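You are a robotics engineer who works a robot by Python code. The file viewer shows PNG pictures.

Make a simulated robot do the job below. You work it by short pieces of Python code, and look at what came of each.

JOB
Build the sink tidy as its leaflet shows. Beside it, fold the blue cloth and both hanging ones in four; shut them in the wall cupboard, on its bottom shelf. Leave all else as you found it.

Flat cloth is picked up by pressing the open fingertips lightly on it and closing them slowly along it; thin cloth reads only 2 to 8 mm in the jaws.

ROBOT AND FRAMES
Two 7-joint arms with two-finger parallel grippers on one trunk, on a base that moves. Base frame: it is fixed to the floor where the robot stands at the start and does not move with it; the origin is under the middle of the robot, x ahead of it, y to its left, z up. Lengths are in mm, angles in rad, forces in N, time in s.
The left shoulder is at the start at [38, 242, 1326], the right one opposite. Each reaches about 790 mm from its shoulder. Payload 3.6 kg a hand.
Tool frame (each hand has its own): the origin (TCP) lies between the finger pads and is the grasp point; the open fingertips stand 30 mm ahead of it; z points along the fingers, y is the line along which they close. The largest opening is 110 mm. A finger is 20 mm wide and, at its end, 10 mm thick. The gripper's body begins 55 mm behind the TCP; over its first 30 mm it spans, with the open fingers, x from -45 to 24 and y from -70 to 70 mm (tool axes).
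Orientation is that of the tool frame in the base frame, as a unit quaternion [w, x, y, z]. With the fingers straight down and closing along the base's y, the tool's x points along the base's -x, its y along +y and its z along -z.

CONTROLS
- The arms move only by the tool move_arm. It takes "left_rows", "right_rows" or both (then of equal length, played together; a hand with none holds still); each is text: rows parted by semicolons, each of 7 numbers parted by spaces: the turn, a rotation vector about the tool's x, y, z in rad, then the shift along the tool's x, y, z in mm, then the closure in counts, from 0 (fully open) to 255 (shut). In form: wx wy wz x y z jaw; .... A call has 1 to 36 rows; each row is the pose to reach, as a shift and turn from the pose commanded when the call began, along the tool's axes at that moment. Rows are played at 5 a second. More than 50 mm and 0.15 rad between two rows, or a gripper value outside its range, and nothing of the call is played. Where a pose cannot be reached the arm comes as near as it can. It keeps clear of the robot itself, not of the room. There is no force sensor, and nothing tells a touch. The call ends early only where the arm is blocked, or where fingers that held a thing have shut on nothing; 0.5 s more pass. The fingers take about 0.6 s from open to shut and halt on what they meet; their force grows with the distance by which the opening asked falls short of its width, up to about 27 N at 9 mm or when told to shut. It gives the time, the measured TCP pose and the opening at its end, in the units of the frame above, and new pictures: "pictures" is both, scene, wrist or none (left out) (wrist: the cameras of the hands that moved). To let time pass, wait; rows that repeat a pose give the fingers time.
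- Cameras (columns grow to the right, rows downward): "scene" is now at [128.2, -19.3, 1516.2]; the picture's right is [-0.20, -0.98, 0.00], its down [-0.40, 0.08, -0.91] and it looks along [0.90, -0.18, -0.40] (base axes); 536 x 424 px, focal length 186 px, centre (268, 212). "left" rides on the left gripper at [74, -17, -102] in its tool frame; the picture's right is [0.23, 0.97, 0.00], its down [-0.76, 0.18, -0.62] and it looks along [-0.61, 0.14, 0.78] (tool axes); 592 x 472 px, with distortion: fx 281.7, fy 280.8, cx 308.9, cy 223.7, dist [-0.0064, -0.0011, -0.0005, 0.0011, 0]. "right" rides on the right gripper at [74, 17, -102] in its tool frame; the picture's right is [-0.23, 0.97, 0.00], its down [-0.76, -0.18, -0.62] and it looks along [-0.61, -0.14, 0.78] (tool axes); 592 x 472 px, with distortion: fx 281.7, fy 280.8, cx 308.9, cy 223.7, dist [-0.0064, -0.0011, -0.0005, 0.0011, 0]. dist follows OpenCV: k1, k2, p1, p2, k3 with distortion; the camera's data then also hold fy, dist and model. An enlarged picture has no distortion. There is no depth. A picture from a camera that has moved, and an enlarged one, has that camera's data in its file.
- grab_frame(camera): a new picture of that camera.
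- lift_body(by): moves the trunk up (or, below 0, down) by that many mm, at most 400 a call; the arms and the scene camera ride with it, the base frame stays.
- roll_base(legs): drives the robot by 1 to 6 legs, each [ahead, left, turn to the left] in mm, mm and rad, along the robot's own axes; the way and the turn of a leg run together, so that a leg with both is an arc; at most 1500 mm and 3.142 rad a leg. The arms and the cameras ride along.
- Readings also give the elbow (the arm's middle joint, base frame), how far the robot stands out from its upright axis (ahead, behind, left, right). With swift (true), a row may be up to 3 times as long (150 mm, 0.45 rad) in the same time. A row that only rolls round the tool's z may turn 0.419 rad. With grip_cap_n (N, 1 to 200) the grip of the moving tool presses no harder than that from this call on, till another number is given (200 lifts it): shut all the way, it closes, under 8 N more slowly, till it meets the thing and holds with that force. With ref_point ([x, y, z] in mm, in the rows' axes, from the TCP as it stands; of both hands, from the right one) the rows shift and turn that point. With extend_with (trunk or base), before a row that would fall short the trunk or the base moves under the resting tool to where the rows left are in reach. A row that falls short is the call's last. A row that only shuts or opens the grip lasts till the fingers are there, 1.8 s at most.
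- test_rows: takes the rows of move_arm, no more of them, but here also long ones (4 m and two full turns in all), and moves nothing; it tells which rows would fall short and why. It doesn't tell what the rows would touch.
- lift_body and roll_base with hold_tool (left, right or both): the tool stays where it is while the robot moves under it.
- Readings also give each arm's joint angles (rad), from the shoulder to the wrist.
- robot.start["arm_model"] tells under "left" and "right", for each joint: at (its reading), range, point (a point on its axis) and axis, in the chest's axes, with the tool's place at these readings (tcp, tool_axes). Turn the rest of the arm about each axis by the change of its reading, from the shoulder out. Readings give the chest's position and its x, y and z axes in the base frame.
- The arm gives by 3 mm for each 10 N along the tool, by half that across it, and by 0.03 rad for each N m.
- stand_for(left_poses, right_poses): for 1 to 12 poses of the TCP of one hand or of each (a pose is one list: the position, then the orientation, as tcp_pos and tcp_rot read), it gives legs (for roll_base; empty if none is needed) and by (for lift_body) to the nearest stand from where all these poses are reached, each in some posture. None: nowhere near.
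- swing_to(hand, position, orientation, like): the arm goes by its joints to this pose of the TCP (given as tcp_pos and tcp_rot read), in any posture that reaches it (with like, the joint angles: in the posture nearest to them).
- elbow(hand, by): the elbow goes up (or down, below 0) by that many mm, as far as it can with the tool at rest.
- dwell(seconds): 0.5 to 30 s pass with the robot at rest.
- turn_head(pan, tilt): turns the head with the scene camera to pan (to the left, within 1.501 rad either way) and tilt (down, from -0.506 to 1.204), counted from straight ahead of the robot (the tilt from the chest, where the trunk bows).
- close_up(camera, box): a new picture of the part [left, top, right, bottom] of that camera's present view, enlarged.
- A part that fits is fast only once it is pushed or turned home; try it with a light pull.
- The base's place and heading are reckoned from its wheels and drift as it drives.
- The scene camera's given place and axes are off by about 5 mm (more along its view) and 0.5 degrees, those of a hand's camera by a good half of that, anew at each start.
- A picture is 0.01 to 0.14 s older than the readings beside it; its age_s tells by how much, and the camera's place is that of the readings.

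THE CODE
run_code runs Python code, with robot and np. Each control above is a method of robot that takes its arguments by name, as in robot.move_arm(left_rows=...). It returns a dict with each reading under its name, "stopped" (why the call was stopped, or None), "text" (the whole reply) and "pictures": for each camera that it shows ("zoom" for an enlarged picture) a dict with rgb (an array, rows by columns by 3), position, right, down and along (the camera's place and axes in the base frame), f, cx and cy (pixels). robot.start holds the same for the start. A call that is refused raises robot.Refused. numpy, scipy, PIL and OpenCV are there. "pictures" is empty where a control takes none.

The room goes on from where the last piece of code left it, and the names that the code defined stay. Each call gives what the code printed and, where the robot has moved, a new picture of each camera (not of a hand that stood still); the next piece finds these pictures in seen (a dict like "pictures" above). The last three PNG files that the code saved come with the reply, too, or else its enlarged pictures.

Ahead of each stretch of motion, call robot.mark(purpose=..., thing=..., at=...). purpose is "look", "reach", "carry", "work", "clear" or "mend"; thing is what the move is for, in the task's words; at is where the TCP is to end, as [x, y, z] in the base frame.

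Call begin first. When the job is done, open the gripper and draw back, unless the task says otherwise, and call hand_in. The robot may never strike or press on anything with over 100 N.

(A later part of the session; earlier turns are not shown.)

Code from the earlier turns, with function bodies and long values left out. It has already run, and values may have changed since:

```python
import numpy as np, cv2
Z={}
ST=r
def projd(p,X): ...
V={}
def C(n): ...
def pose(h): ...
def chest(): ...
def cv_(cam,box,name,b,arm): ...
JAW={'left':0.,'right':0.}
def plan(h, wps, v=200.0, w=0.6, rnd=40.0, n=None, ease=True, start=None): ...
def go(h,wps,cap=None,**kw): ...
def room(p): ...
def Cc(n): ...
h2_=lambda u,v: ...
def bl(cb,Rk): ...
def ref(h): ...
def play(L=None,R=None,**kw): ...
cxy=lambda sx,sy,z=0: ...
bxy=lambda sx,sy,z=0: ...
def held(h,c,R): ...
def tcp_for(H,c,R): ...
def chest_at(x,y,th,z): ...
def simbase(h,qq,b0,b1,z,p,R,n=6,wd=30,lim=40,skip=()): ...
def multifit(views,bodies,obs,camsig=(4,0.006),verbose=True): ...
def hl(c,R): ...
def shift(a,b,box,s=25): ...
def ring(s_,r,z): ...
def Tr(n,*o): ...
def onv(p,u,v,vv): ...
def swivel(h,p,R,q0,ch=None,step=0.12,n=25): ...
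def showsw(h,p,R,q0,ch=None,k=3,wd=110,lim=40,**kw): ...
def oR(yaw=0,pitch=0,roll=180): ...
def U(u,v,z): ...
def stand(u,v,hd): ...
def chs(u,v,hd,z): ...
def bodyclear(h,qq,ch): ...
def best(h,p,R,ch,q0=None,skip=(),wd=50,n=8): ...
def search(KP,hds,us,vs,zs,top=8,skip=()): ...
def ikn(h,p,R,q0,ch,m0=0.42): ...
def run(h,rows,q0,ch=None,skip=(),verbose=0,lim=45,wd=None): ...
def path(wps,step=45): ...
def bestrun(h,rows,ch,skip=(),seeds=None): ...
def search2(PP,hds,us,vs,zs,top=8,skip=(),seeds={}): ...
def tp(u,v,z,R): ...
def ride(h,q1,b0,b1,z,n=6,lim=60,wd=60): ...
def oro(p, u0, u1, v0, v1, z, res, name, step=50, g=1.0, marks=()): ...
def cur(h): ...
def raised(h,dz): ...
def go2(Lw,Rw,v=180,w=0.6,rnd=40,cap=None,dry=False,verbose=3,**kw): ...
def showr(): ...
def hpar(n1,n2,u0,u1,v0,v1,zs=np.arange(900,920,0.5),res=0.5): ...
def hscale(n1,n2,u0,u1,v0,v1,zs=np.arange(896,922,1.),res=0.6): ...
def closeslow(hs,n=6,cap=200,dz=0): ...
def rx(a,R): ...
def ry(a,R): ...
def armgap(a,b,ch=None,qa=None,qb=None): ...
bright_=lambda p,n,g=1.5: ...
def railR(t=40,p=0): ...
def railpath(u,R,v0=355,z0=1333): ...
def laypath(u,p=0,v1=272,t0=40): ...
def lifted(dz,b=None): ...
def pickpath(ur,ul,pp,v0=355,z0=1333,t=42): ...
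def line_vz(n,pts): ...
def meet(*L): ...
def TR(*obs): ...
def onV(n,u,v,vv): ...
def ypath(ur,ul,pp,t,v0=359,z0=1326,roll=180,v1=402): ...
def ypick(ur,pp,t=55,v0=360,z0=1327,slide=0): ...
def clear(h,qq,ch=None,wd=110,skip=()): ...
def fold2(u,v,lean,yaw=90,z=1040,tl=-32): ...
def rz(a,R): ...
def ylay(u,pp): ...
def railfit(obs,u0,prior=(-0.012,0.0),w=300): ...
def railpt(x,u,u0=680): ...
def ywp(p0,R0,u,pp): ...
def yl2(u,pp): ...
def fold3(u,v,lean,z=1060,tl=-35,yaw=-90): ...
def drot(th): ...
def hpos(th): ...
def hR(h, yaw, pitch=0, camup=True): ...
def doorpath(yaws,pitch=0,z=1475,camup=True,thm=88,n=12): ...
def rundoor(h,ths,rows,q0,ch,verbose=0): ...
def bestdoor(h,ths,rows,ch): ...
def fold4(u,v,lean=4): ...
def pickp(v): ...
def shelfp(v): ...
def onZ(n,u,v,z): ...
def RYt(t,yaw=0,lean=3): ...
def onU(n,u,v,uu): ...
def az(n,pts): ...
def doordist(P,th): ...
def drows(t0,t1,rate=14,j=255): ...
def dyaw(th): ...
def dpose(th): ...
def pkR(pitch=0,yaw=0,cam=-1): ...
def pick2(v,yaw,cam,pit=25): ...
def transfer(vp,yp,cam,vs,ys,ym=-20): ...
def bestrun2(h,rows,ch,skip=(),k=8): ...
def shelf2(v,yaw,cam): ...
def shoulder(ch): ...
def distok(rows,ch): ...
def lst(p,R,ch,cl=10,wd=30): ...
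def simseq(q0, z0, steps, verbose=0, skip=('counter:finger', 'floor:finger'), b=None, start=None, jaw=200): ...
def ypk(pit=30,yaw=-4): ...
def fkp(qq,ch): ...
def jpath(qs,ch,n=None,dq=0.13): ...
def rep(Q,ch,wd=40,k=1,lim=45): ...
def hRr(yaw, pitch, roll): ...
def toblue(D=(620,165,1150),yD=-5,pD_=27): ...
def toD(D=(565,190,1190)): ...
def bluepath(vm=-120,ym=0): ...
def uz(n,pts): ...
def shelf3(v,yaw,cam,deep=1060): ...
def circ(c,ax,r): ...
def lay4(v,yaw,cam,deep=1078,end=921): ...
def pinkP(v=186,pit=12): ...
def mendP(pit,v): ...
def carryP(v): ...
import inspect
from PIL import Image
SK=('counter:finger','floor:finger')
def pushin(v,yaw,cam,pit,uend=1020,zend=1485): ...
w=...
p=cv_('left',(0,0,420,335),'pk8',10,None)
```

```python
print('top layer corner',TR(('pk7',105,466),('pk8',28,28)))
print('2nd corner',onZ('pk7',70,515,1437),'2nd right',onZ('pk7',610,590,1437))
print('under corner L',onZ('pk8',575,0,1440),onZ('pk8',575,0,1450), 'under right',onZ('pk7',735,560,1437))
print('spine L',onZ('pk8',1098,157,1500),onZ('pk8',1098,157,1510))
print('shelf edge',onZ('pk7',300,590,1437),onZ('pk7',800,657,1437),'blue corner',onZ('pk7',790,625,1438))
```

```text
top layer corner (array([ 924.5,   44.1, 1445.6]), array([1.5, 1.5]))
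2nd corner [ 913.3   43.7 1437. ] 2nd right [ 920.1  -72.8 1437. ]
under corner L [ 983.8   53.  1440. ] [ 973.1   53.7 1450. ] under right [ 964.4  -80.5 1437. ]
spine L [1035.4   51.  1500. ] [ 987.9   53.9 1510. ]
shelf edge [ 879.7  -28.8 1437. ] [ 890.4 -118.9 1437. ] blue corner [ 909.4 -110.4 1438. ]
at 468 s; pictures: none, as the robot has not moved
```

```python
Rr=pkR(27,0,1)
j=lambda mm:255*(1-mm/110)
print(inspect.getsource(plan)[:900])
wr=[tp(1015,-15,1490,Rr)+(26,40),tp(985,-15,1497,Rr)+(26,45),tp(900,-15,1500,Rr)+(26,80)]
rows=plan('left',wr,start=(*ref('left'),JAW['left']),v=60)
print(run('left',rows,ST['left_joint angles'],chest(),SK,3))
```

```text
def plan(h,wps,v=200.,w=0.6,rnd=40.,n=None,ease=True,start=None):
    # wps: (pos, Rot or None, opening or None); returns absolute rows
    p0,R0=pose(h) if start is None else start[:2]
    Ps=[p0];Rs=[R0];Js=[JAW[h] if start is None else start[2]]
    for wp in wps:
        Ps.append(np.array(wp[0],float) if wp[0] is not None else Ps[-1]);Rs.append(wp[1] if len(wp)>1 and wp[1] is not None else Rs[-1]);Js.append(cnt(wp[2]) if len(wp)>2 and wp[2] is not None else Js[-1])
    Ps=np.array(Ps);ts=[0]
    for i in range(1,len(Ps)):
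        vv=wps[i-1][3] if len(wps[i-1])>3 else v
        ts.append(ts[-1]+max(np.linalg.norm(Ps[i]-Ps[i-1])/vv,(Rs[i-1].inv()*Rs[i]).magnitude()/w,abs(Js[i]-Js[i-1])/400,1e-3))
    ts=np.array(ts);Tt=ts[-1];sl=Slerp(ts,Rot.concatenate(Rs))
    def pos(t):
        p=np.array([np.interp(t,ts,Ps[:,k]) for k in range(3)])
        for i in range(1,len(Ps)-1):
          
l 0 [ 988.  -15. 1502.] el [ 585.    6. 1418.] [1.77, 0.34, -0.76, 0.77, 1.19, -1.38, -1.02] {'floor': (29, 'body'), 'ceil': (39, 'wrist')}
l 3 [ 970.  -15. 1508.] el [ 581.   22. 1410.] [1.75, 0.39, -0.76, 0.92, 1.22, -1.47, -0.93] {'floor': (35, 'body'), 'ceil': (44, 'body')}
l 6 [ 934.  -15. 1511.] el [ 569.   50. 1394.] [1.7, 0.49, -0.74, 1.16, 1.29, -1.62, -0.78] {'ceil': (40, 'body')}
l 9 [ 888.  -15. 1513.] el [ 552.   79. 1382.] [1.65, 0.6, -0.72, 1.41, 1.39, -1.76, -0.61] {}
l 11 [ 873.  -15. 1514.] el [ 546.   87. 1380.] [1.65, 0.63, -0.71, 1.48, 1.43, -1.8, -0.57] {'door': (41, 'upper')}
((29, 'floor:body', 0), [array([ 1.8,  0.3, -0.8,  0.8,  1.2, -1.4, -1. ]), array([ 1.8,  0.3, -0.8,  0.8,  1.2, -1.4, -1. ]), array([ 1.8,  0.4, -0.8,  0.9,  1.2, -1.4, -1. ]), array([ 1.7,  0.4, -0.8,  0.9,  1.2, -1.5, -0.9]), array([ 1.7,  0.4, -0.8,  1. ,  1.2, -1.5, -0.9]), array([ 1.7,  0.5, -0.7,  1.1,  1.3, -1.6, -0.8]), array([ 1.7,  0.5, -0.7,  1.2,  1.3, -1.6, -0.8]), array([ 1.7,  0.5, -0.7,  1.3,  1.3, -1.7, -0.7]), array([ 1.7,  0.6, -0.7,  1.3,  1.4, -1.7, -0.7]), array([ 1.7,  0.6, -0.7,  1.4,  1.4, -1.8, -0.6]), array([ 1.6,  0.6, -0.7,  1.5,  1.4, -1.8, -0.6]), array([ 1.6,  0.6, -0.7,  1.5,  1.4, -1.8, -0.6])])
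at 468 s; pictures: none, as the robot has not moved
```

```python
robot.mark(purpose='clear',thing='pink cloth',at=[float(x) for x in wr[-1][0]])
play(L=rows);showr()
p=cv_('scene',(290,165,370,228),'pk7',10,None);Image.fromarray(np.clip(p['rgb']*1.3,0,255).astype(np.uint8)).resize((1072,848),Image.LANCZOS).save('pk7.png')
p=cv_('left',(0,0,420,335),'pk8',10,None);Image.fromarray(np.clip(p['rgb']*1.5,0,255).astype(np.uint8)).resize((1184,944),Image.LANCZOS).save('pk8.png')
```

```text
left [ 871.5  -14.4 1515.4] d [-1.7  0.8  1.8] w 26.2 el [ 545.   89. 1380.] [1.65, 0.64, -0.71, 1.49, 1.43, -1.8, -0.56]
right [ 759.9 -509.5 1302.2] d [0. 0. 0.] w 40.0 el [ 581. -796. 1351.] [1.56, 0.91, -1.1, 2.15, -2.51, 2.0, 1.46]
at 471 s; pictures: scene, left, pk7.png, pk8.png
```

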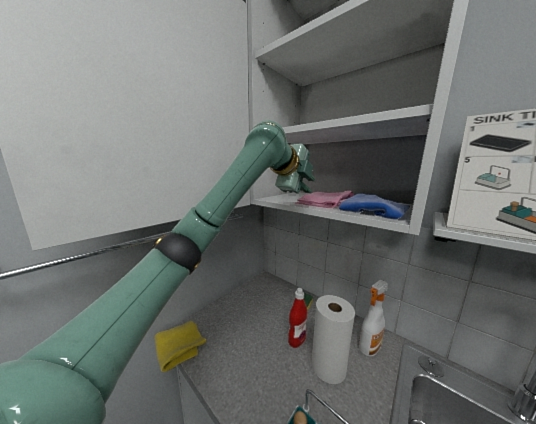

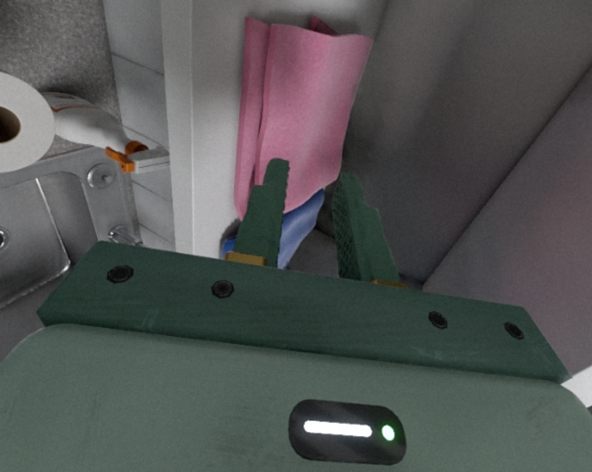

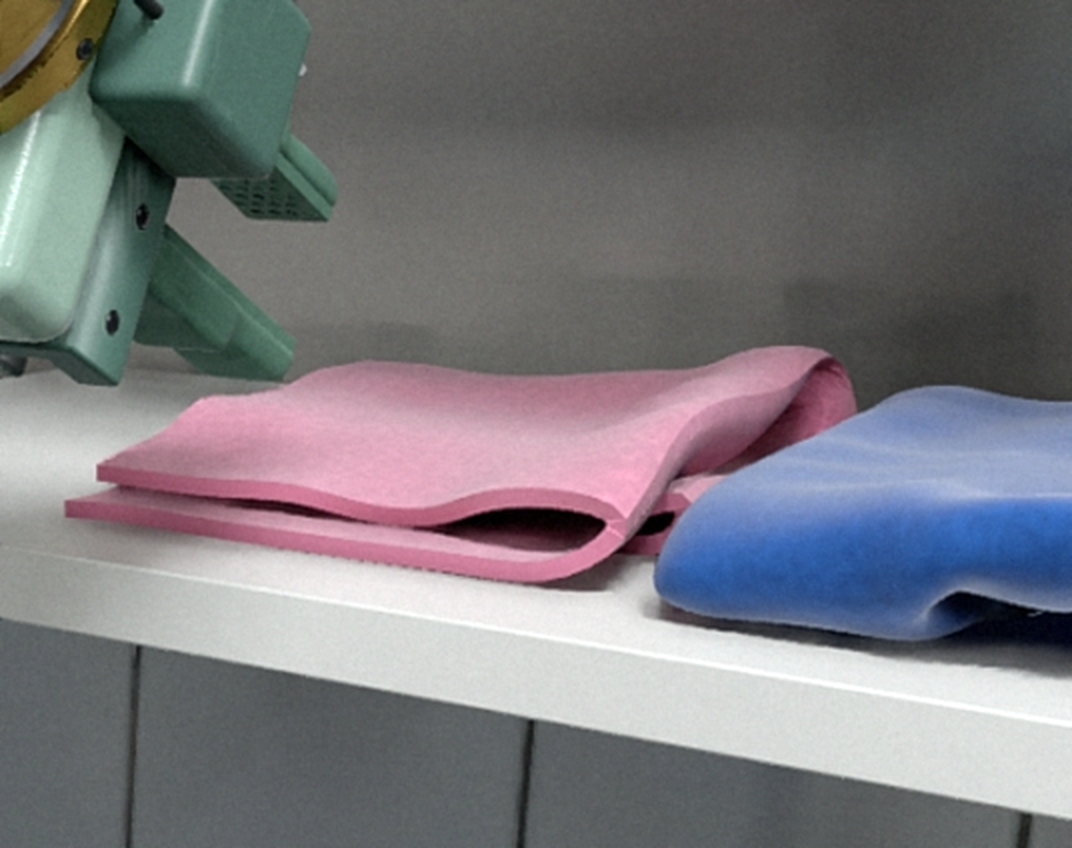

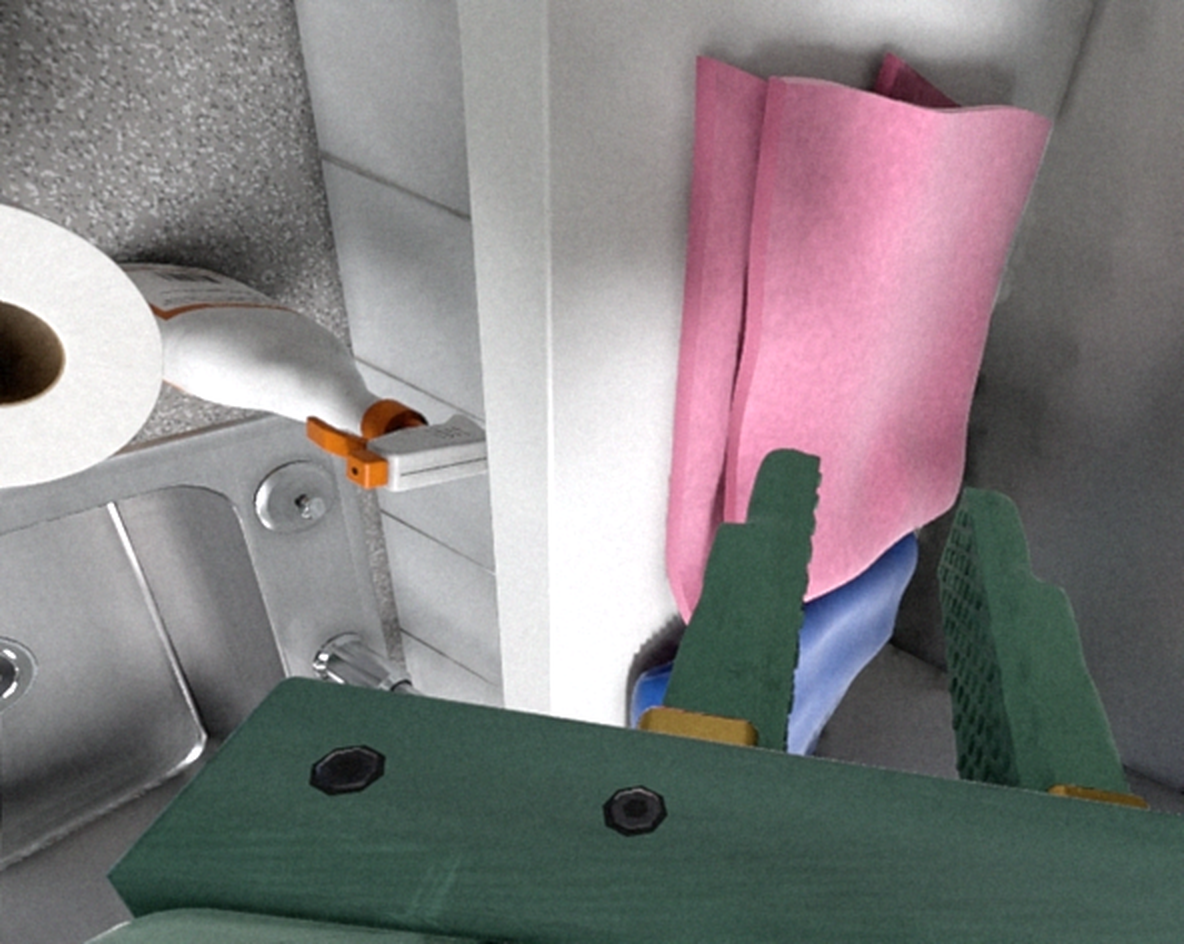

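```python
print('top corner',TR(('pk7',98,470),('pk8',775,78)))
print('2nd corner',TR(('pk7',65,508),('pk8',702,57)))
print('under corner',onZ('pk8',884,53,1440),onZ('pk8',893,53,1445))
print('spine L',TR(('pk7',350,364),('pk8',1050,120)))
print('spine R',TR(('pk7',790,347),('pk8',962,490)))
print('under R',onZ('pk7',640,553,1437),'2nd R',onZ('pk7',550,580,1437))
print('edge',onZ('pk8',550,100,1437),onZ('pk8',550,600,1437))
im=oro(Cc('pk8'),860,1160,-150,100,1445,0.35,'o1',g=1.5)
```

```text
top corner (array([ 931. ,   45.9, 1445.3]), array([1.3, 1.3]))
2nd corner (array([ 917.6,   46.6, 1437.7]), array([1.1, 1.1]))
under corner [ 984.6   53.8 1440. ] [ 979.    54.5 1445. ]
spine L (array([1073.7,   47.5, 1459.7]), array([0.7, 0.7]))
spine R (array([1058.8,  -79. , 1476.1]), array([0.5, 0.5]))
under R [ 968.5  -78.  1437. ] 2nd R [ 925.8  -73.9 1437. ]
edge [ 880.    38.9 1437. ] [ 877.1  -56.  1437. ]
at 471 s; pictures: o1.png
```

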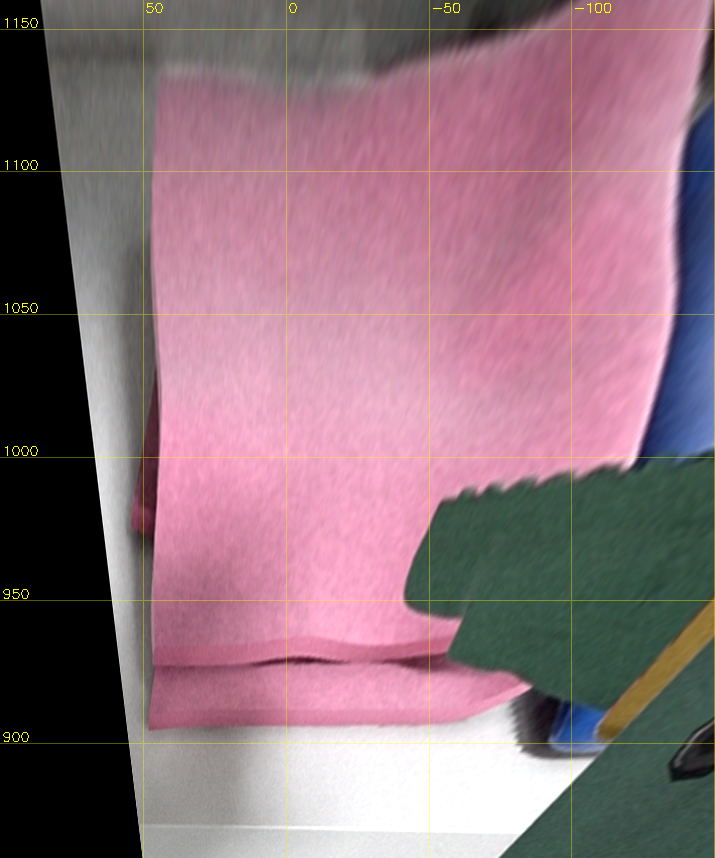

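```python
R35=pkR(35,0,1)
w1=[tp(898,-22,1468,R35)+(0,70),tp(903,-24,1451,R35)+(0,40)]
rows=plan('left',w1,start=(*ref('left'),JAW['left']),v=60)
rows2=plan('left',[tp(972,-24,1446,R35)+(0,30)],start=rows[-1],v=60)
b,Q=run('left',rows+rows2,ST['left_joint angles'],chest(),SK,3);print(b)
Z['pkA']=Z['pk8'];V['pkA']=V['pk8']
if b[0]>-3:
    robot.mark(purpose='mend',thing='pink cloth',at=[float(x) for x in rows2[-1][0]])
    play(L=rows);showr()
    p=cv_('left',(100,0,400,240),'pk8',10,None);Image.fromarray(np.clip(p['rgb']*1.3,0,255).astype(np.uint8)).resize((1184,944),Image.LANCZOS).save('pk8.png')
    p=cv_('scene',(280,175,350,230),'pk7',10,None);Image.fromarray(np.clip(p['rgb']*1.1,0,255).astype(np.uint8)).resize((1072,848),Image.LANCZOS).save('pk7.png')
```

```text
l 0 [ 873.  -16. 1511.] el [ 546.   87. 1380.] [1.65, 0.63, -0.72, 1.47, 1.44, -1.82, -0.56] {'door': (41, 'upper')}
l 3 [ 875.  -22. 1482.] el [ 550.   82. 1380.] [1.65, 0.61, -0.76, 1.44, 1.53, -1.91, -0.51] {}
l 6 [ 878.  -24. 1468.] el [ 550.   83. 1371.] [1.62, 0.62, -0.76, 1.46, 1.51, -1.88, -0.51] {}
l 9 [ 890.  -24. 1467.] el [ 555.   76. 1372.] [1.62, 0.59, -0.76, 1.4, 1.48, -1.85, -0.55] {}
l 12 [ 907.  -24. 1466.] el [ 562.   65. 1375.] [1.63, 0.55, -0.76, 1.32, 1.43, -1.81, -0.61] {}
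l 15 [ 924.  -24. 1465.] el [ 569.   54. 1379.] [1.65, 0.51, -0.77, 1.22, 1.39, -1.75, -0.68] {'floor': (34, 'body')}
l 18 [ 942.  -24. 1464.] el [ 575.   41. 1385.] [1.67, 0.46, -0.77, 1.11, 1.35, -1.69, -0.75] {'floor': (18, 'body')}
l 20 [ 947.  -24. 1463.] el [ 577.   37. 1387.] [1.67, 0.45, -0.77, 1.08, 1.33, -1.67, -0.77] {'floor': (13, 'body')}
(13, 'floor:body', 20)
left [ 876.5  -22.9 1470. ] d [-1.8  1.3  1.8] w 0.0 el [ 549.   84. 1373.] [1.62, 0.63, -0.76, 1.47, 1.51, -1.89, -0.5]
right [ 760.  -509.6 1302.2] d [0. 0. 0.] w 40.0 el [ 581. -796. 1351.] [1.56, 0.9, -1.1, 2.15, -2.51, 2.0, 1.46]
at 472 s; pictures: scene, left, pk8.png, pk7.png
```

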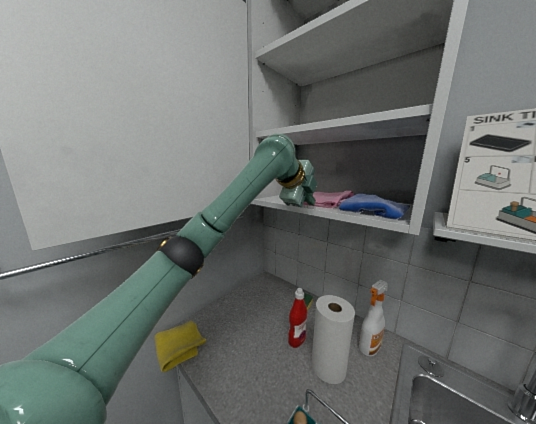

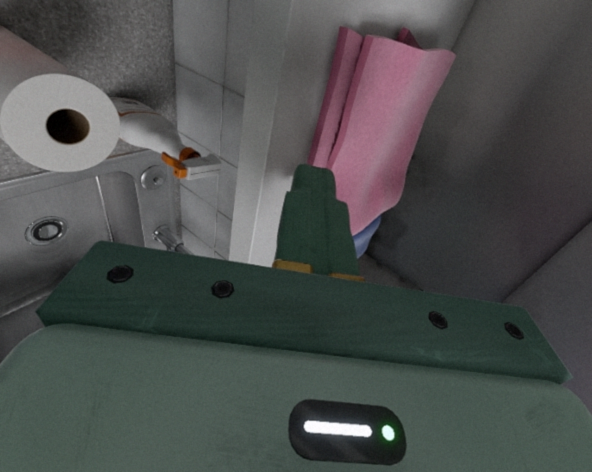

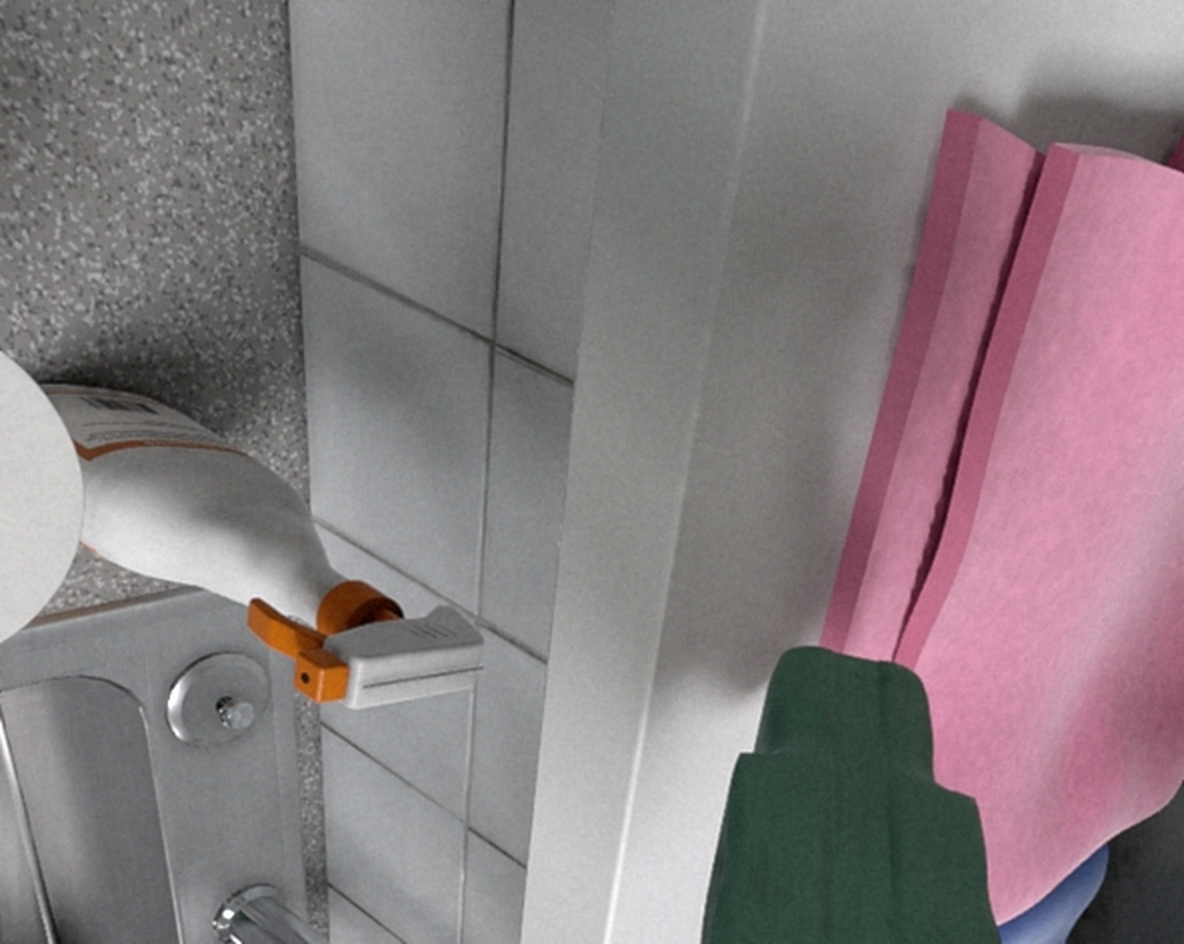

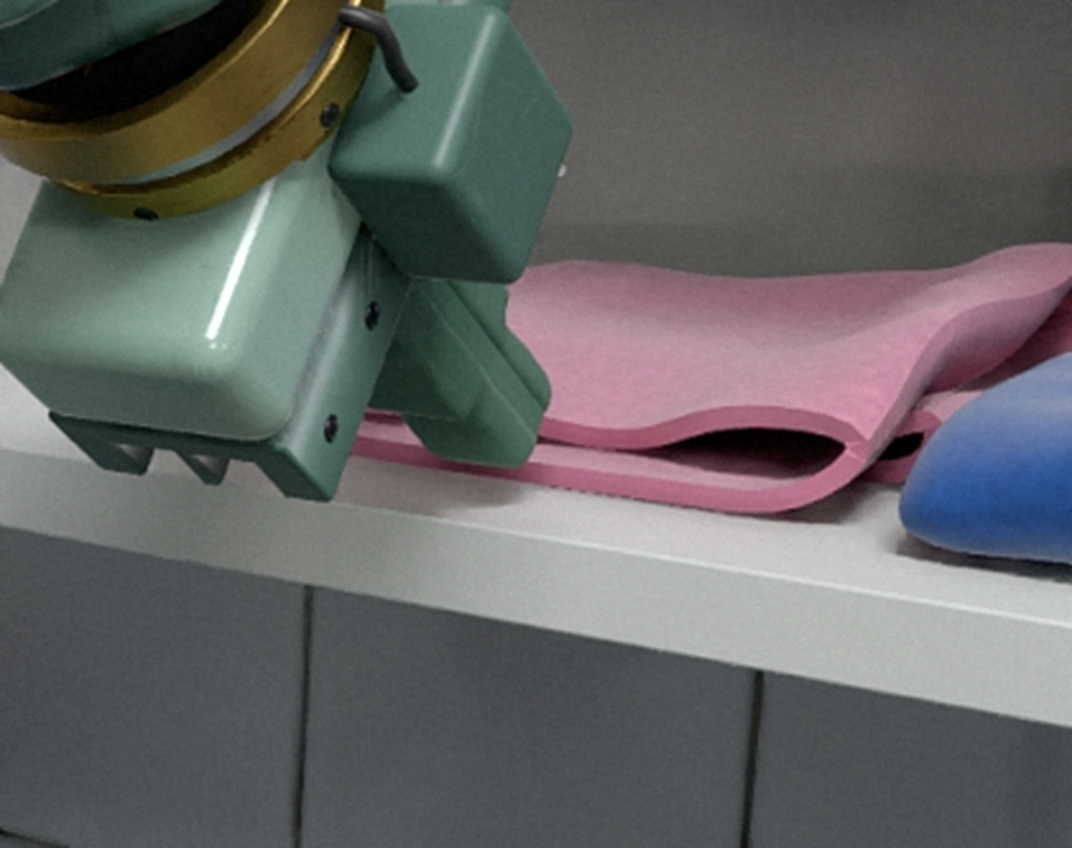

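```python
print('2nd corner bottom',TR(('pkA',697,56),('pk8',948,109)),'top',TR(('pkA',709,58),('pk8',980,113)))
print('top corner',TR(('pkA',771,77),('pk8',1051,143)))
print('under',)
p,R=pose('left');tipc=p+30*R.apply([0,0,1]);print('tip centre',room(tipc))
for s in(1,-1):
    for x in(10,-10):
        e=p+R.apply([x,10*s,30]);print(s,x,room(e).round(1),'scene px',(projd(Cc('pk7'),e[None])[0]*2).round(),'hand px',(projd(Cc('pk8'),e[None])[0]*2).round())
print('scene floor pts',onV('pk7',525,487,-34) if False else '', onU('pk7',560,493,918),onU('pk7',400,490,880),onU('pk7',800,580,880))
```

```text
2nd corner bottom (array([ 917.4,   46.6, 1435.7]), array([0.4, 0.4])) top (array([ 909.7,   47.5, 1443.9]), array([0.5, 0.5]))
top corner (array([ 931.3,   46. , 1443. ]), array([0.4, 0.4]))
under
tip centre [ 901.1  -22.8 1452.8]
1 10 [ 906.8  -12.7 1461.1] scene px [453. 361.] hand px [937. 681.]
1 -10 [ 906.8  -32.7 1461. ] scene px [546. 373.] hand px [897. 803.]
-1 10 [ 895.3  -12.8 1444.7] scene px [420. 450.] hand px [789. 649.]
-1 -10 [ 895.4  -32.8 1444.6] scene px [514. 464.] hand px [760. 776.]
scene floor pts  [ 918.   -32.  1435.3] [ 880.   -17.  1439.8] [ 880.   -96.  1435.2]
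at 472 s; pictures: none, as the robot has not moved
```

```python
go('left',[tp(912,-25,1442.6,R35)+(0,30),tp(950,-25,1442.6,R35)+(0,30)],v=30,rnd=4);showr()
def look2(sb=(285,170,365,233),hb=(60,0,480,335),g=1.3):
    p=cv_('left',hb,'pk8',10,None);Image.fromarray(np.clip(p['rgb']*g,0,255).astype(np.uint8)).resize((1184,944),Image.LANCZOS).save('pk8.png')
    p=cv_('scene',sb,'pk7',10,None);Image.fromarray(np.clip(p['rgb']*1.15,0,255).astype(np.uint8)).resize((1072,848),Image.LANCZOS).save('pk7.png')
look2()
```

```text
off left [-2.5  0.4  2.7] 0.006
left [ 923.   -24.9 1462.5] d [-2.5  0.4  2.7] w 0.0 el [ 568.   56. 1378.] [1.64, 0.52, -0.77, 1.24, 1.39, -1.75, -0.66]
right [ 759.7 -509.7 1302.3] d [0. 0. 0.] w 40.0 el [ 581. -796. 1351.] [1.56, 0.9, -1.1, 2.15, -2.51, 2.0, 1.46]
at 475 s; pictures: scene, left, pk8.png, pk7.png
```

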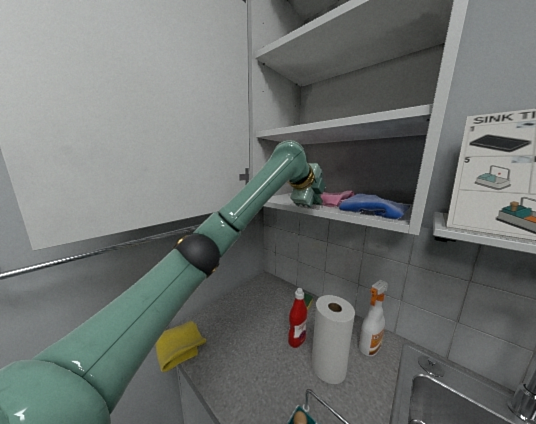

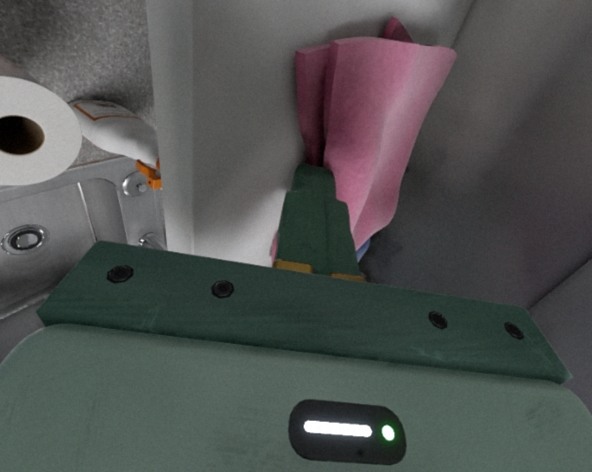

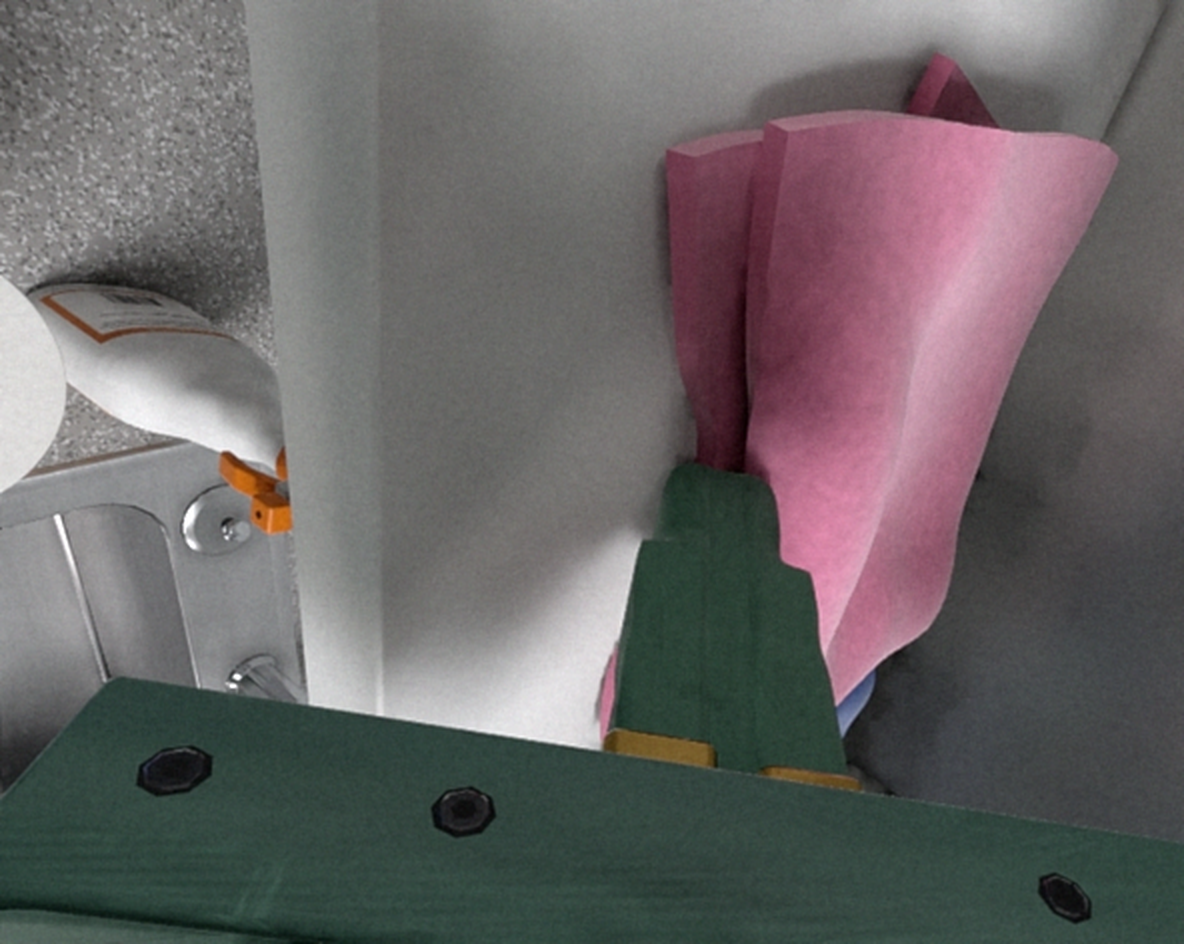

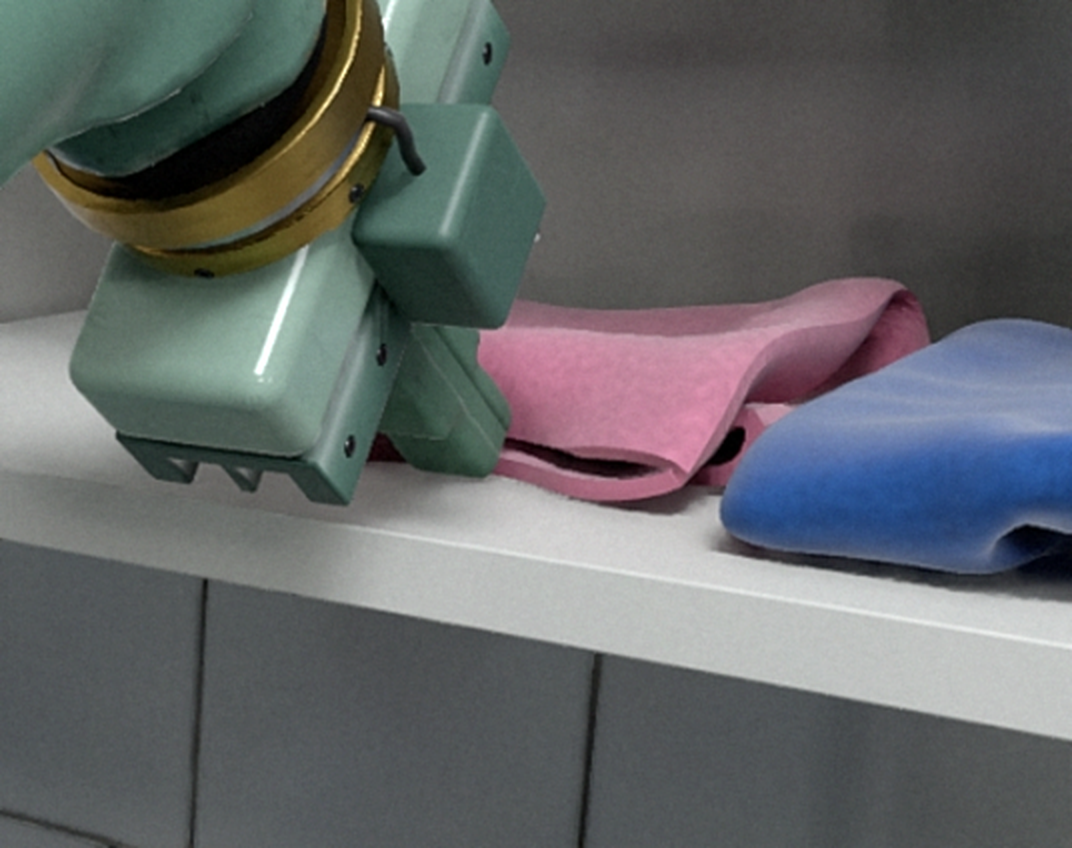

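```python
print('2nd corner',onZ('pk8',668,152,1435.7),'top corner',onZ('pk8',768,122,1443),'under',onZ('pk8',940,55,1440),onZ('pk8',940,55,1445),TR(('pkA',888,53),('pk8',942,55)))
print('spine L',onZ('pk8',1116,155,1460),'spine R',onZ('pk7',880,280,1476), 'under R',onZ('pk7',712,485,1435.5),'2nd R',onZ('pk7',620,500,1435.5))
print('spineR tri',TR(('pk7',880,280),('pk8',940,605)))
```

```text
2nd corner [ 923.7   34.7 1435.7] top corner [ 934.1   40.4 1443. ] under [ 992.1   53.3 1440. ] [ 979.5   53.  1445. ] (array([ 971.5,   53.6, 1447.9]), array([0.9, 0.9]))
spine L [1076.9   46.  1460. ] spine R [1069.6  -81.7 1476. ] under R [ 978.3  -75.9 1435.5] 2nd R [ 947.   -66.3 1435.5]
spineR tri (array([1065.4,  -82.8, 1475. ]), array([1.4, 1.4]))
at 475 s; pictures: none, as the robot has not moved
```

```python
w=[tp(922,-10,1444,R35)+(0,50),tp(918,18,1443,R35)+(0,50),tp(930,21,1442.4,R35)+(0,30),tp(968,22,1442.4,R35)+(0,30)]
rows=plan('left',w,start=(*ref('left'),JAW['left']),v=40,rnd=5)
b,Q=run('left',rows,ST['left_joint angles'],chest(),SK,6);print(b)
if b[0]>5: play(L=rows);showr();look2()
```

```text
l 0 [ 923.  -24. 1460.] el [ 567.   56. 1376.] [1.63, 0.52, -0.77, 1.24, 1.39, -1.75, -0.67] {'floor': (33, 'body')}
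l 6 [ 894.   15. 1460.] el [ 545.   89. 1367.] [1.6, 0.64, -0.73, 1.35, 1.47, -1.79, -0.67] {}
l 12 [ 926.   22. 1460.] el [ 559.   69. 1376.] [1.63, 0.56, -0.73, 1.16, 1.4, -1.7, -0.81] {'floor': (30, 'body')}
l 16 [ 943.   22. 1460.] el [ 567.   55. 1384.] [1.66, 0.51, -0.74, 1.04, 1.36, -1.64, -0.88] {'floor': (14, 'body')}
(14, 'floor:body', 16)
off left [-2.5  0.5  2.8] 0.002
left [ 940.9   22.3 1462.4] d [-2.5  0.5  2.8] w 0.0 el [ 566.   57. 1385.] [1.66, 0.52, -0.74, 1.06, 1.36, -1.66, -0.87]
right [ 759.6 -509.8 1302.3] d [0. 0. 0.] w 40.0 el [ 581. -796. 1351.] [1.56, 0.9, -1.1, 2.15, -2.51, 2.0, 1.46]
at 478 s; pictures: scene, left, pk8.png, pk7.png
```

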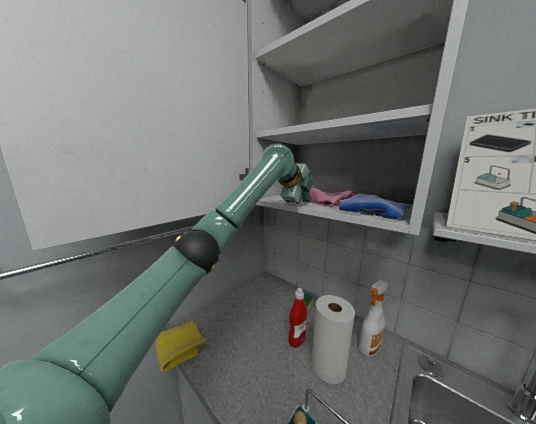

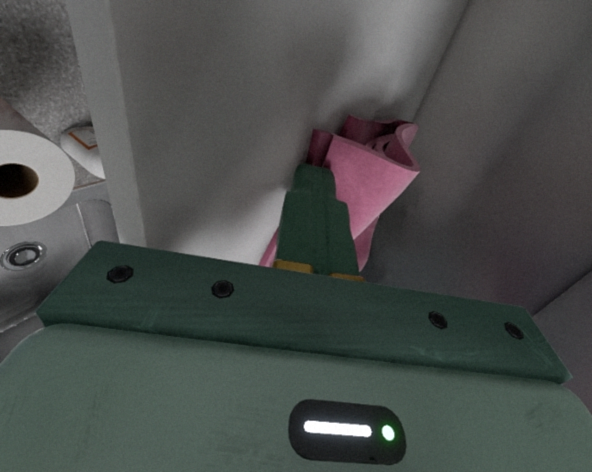

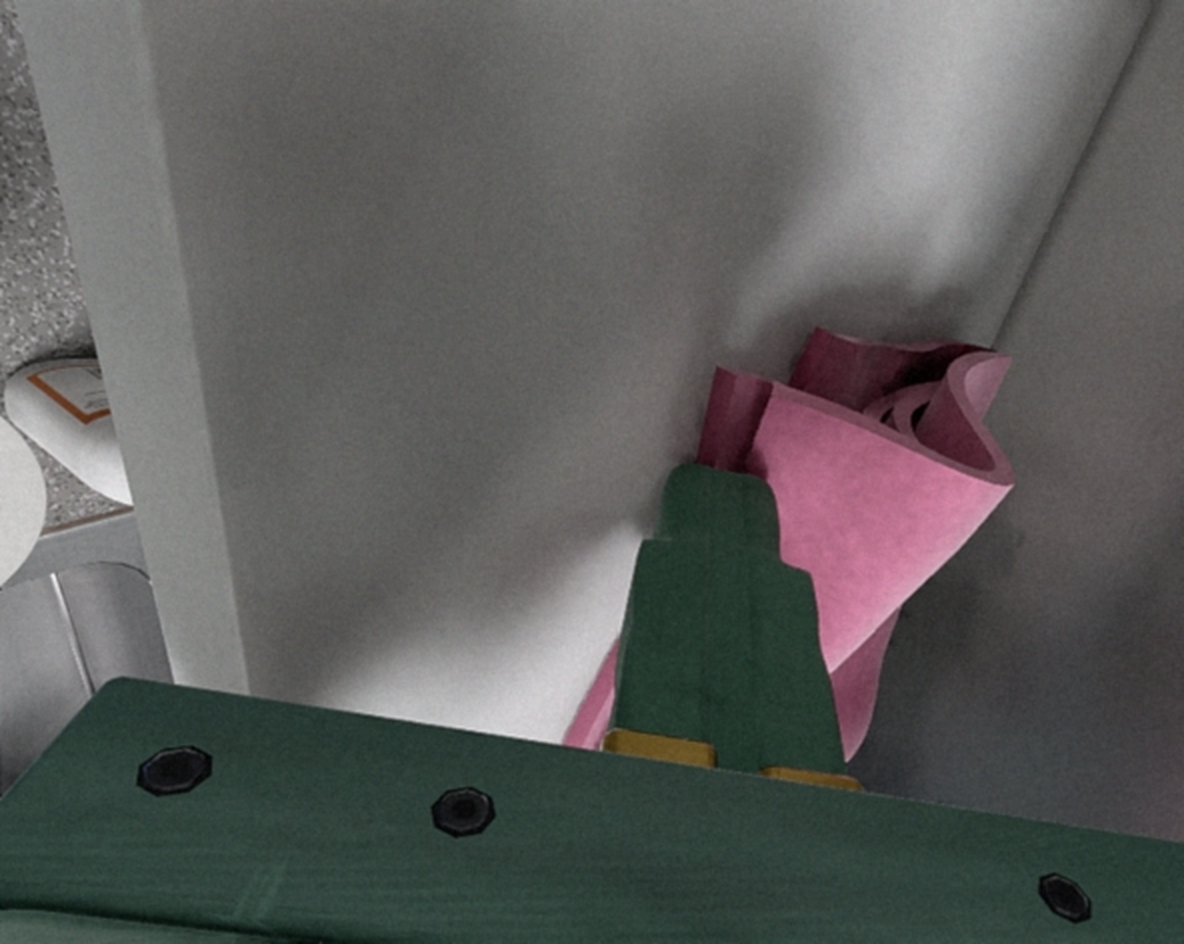

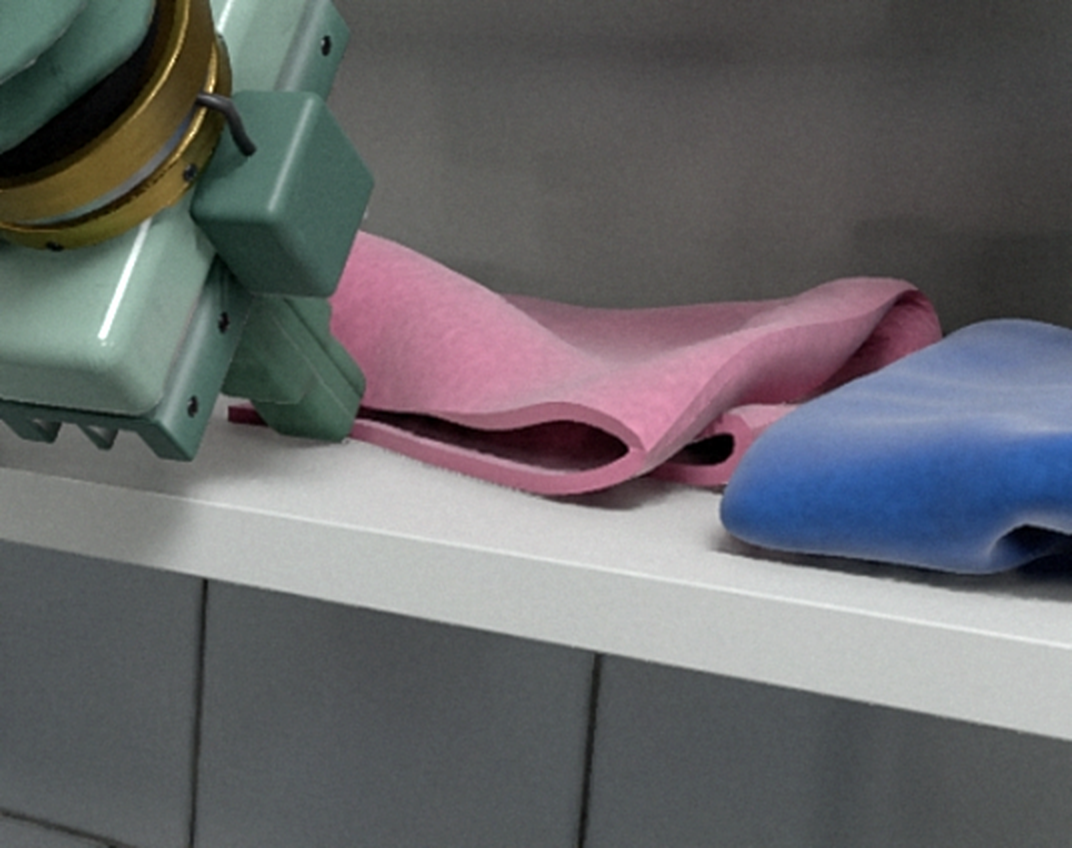

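```python
print('2nd',onZ('pk8',718,368,1435.7),'under',onZ('pk8',818,328,1440),'hump',TR(('pk7',352,232),('pk8',1012,487)))
for pit,ue in((31,1020),(29,1030),(28,1040)):
    w=[tp(975,22,1460,R35)+(0,35),tp(995,20,1464,pkR(33,0,1))+(0,35),tp(ue,18,1467,pkR(pit,0,1))+(0,35)]
    rows=plan('left',w,start=(*ref('left'),JAW['left']),v=40,rnd=8)
    b,Q=run('left',rows,ST['left_joint angles'],chest(),SK,0);print(pit,ue,b,np.round(Q[-1],2).tolist(),{k:v for k,v in clear('left',Q[-1],chest(),0,SK).items() if v[0]<50})
```

```text
2nd [ 967.3   49.2 1435.7] under [ 994.3   54.6 1440. ] hump (array([1009.6,   36.9, 1484.5]), array([0.6, 0.6]))
31 1020 (15, 'floor:body', 0) [1.82, 0.32, -0.75, 0.57, 1.23, -1.36, -1.17] {'floor': (16, 'body'), 'ceil': (37, 'fore')}
29 1030 (12, 'floor:body', 11) [1.82, 0.3, -0.76, 0.52, 1.21, -1.27, -1.23] {'floor': (12, 'body'), 'ceil': (39, 'fore')}
28 1040 (-10, 'reach:', 13) [1.87, 0.24, -0.76, 0.35, 1.2, -1.17, -1.34] {'floor': (10, 'body'), 'ceil': (38, 'fore')}
at 478 s; pictures: none, as the robot has not moved
```

```python
w=[tp(977,24,1459,R35)+(0,35),tp(997,25,1462,pkR(33,0,1))+(0,35),tp(1032,26,1464,pkR(29,0,1))+(0,35)]
rows=plan('left',w,start=(*ref('left'),JAW['left']),v=40,rnd=8)
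b,Q=run('left',rows,ST['left_joint angles'],chest(),SK,0);print(b,Q[-1])
if b[0]>5: play(L=rows);showr();look2(g=1.8)
```

```text
(9, 'floor:body', 11) [ 1.8  0.3 -0.8  0.5  1.2 -1.2 -1.3]
off left [-2.   0.6  2.7] 0.005
left [1003.7   26.4 1481.2] d [-2.   0.6  2.7] w 0.0 el [ 585.   -4. 1433.] [1.82, 0.3, -0.74, 0.51, 1.21, -1.27, -1.25]
right [ 760.1 -509.7 1302.2] d [0. 0. 0.] w 40.0 el [ 581. -796. 1351.] [1.56, 0.9, -1.1, 2.15, -2.51, 2.0, 1.46]
at 482 s; pictures: scene, left, pk8.png, pk7.png
```

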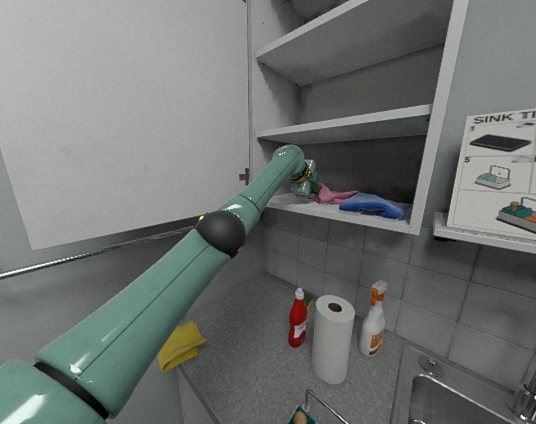

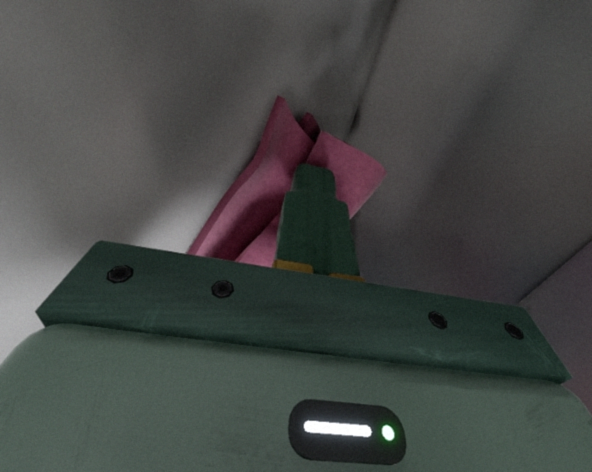

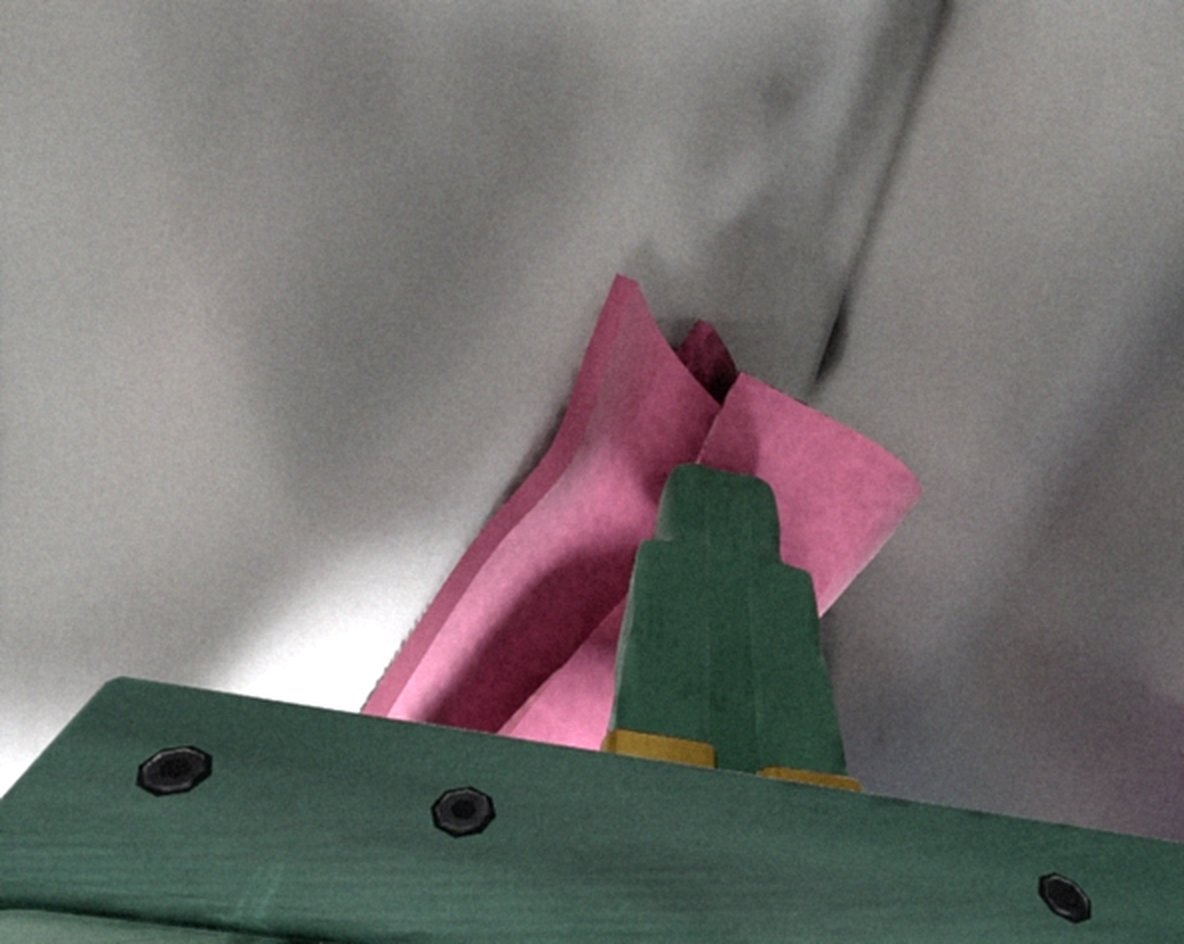

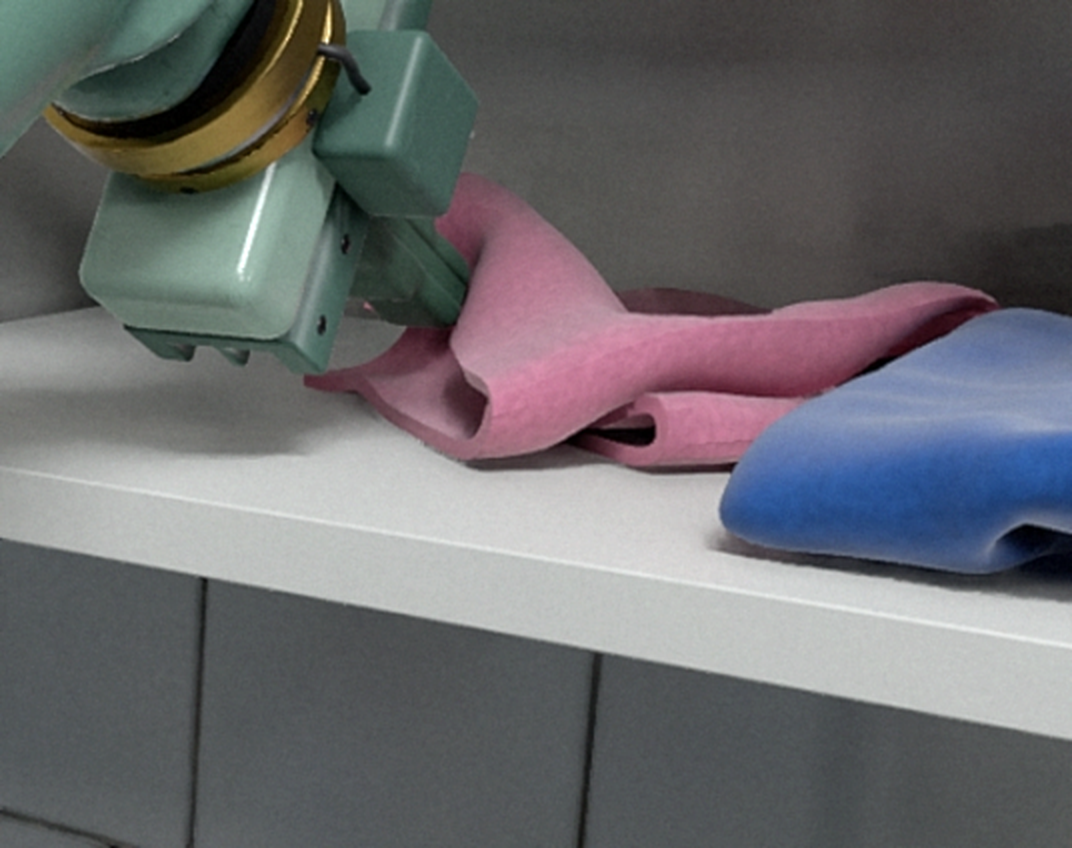

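```python
w=[tp(985,24,1468,pkR(30,0,1))+(0,45),tp(915,0,1490,pkR(30,0,1))+(0,80)]
go('left',w,v=60);showr();look2(g=1.5)
```

```text
left [ 887.5    0.4 1506.8] d [-1.5  0.6  1.8] w 0.0 el [ 550.   81. 1384.] [1.66, 0.61, -0.7, 1.37, 1.44, -1.81, -0.64]
right [ 760.  -509.7 1302.1] d [0. 0. 0.] w 40.0 el [ 581. -796. 1351.] [1.56, 0.91, -1.1, 2.15, -2.51, 2.0, 1.46]
at 484 s; pictures: scene, left, pk8.png, pk7.png
```

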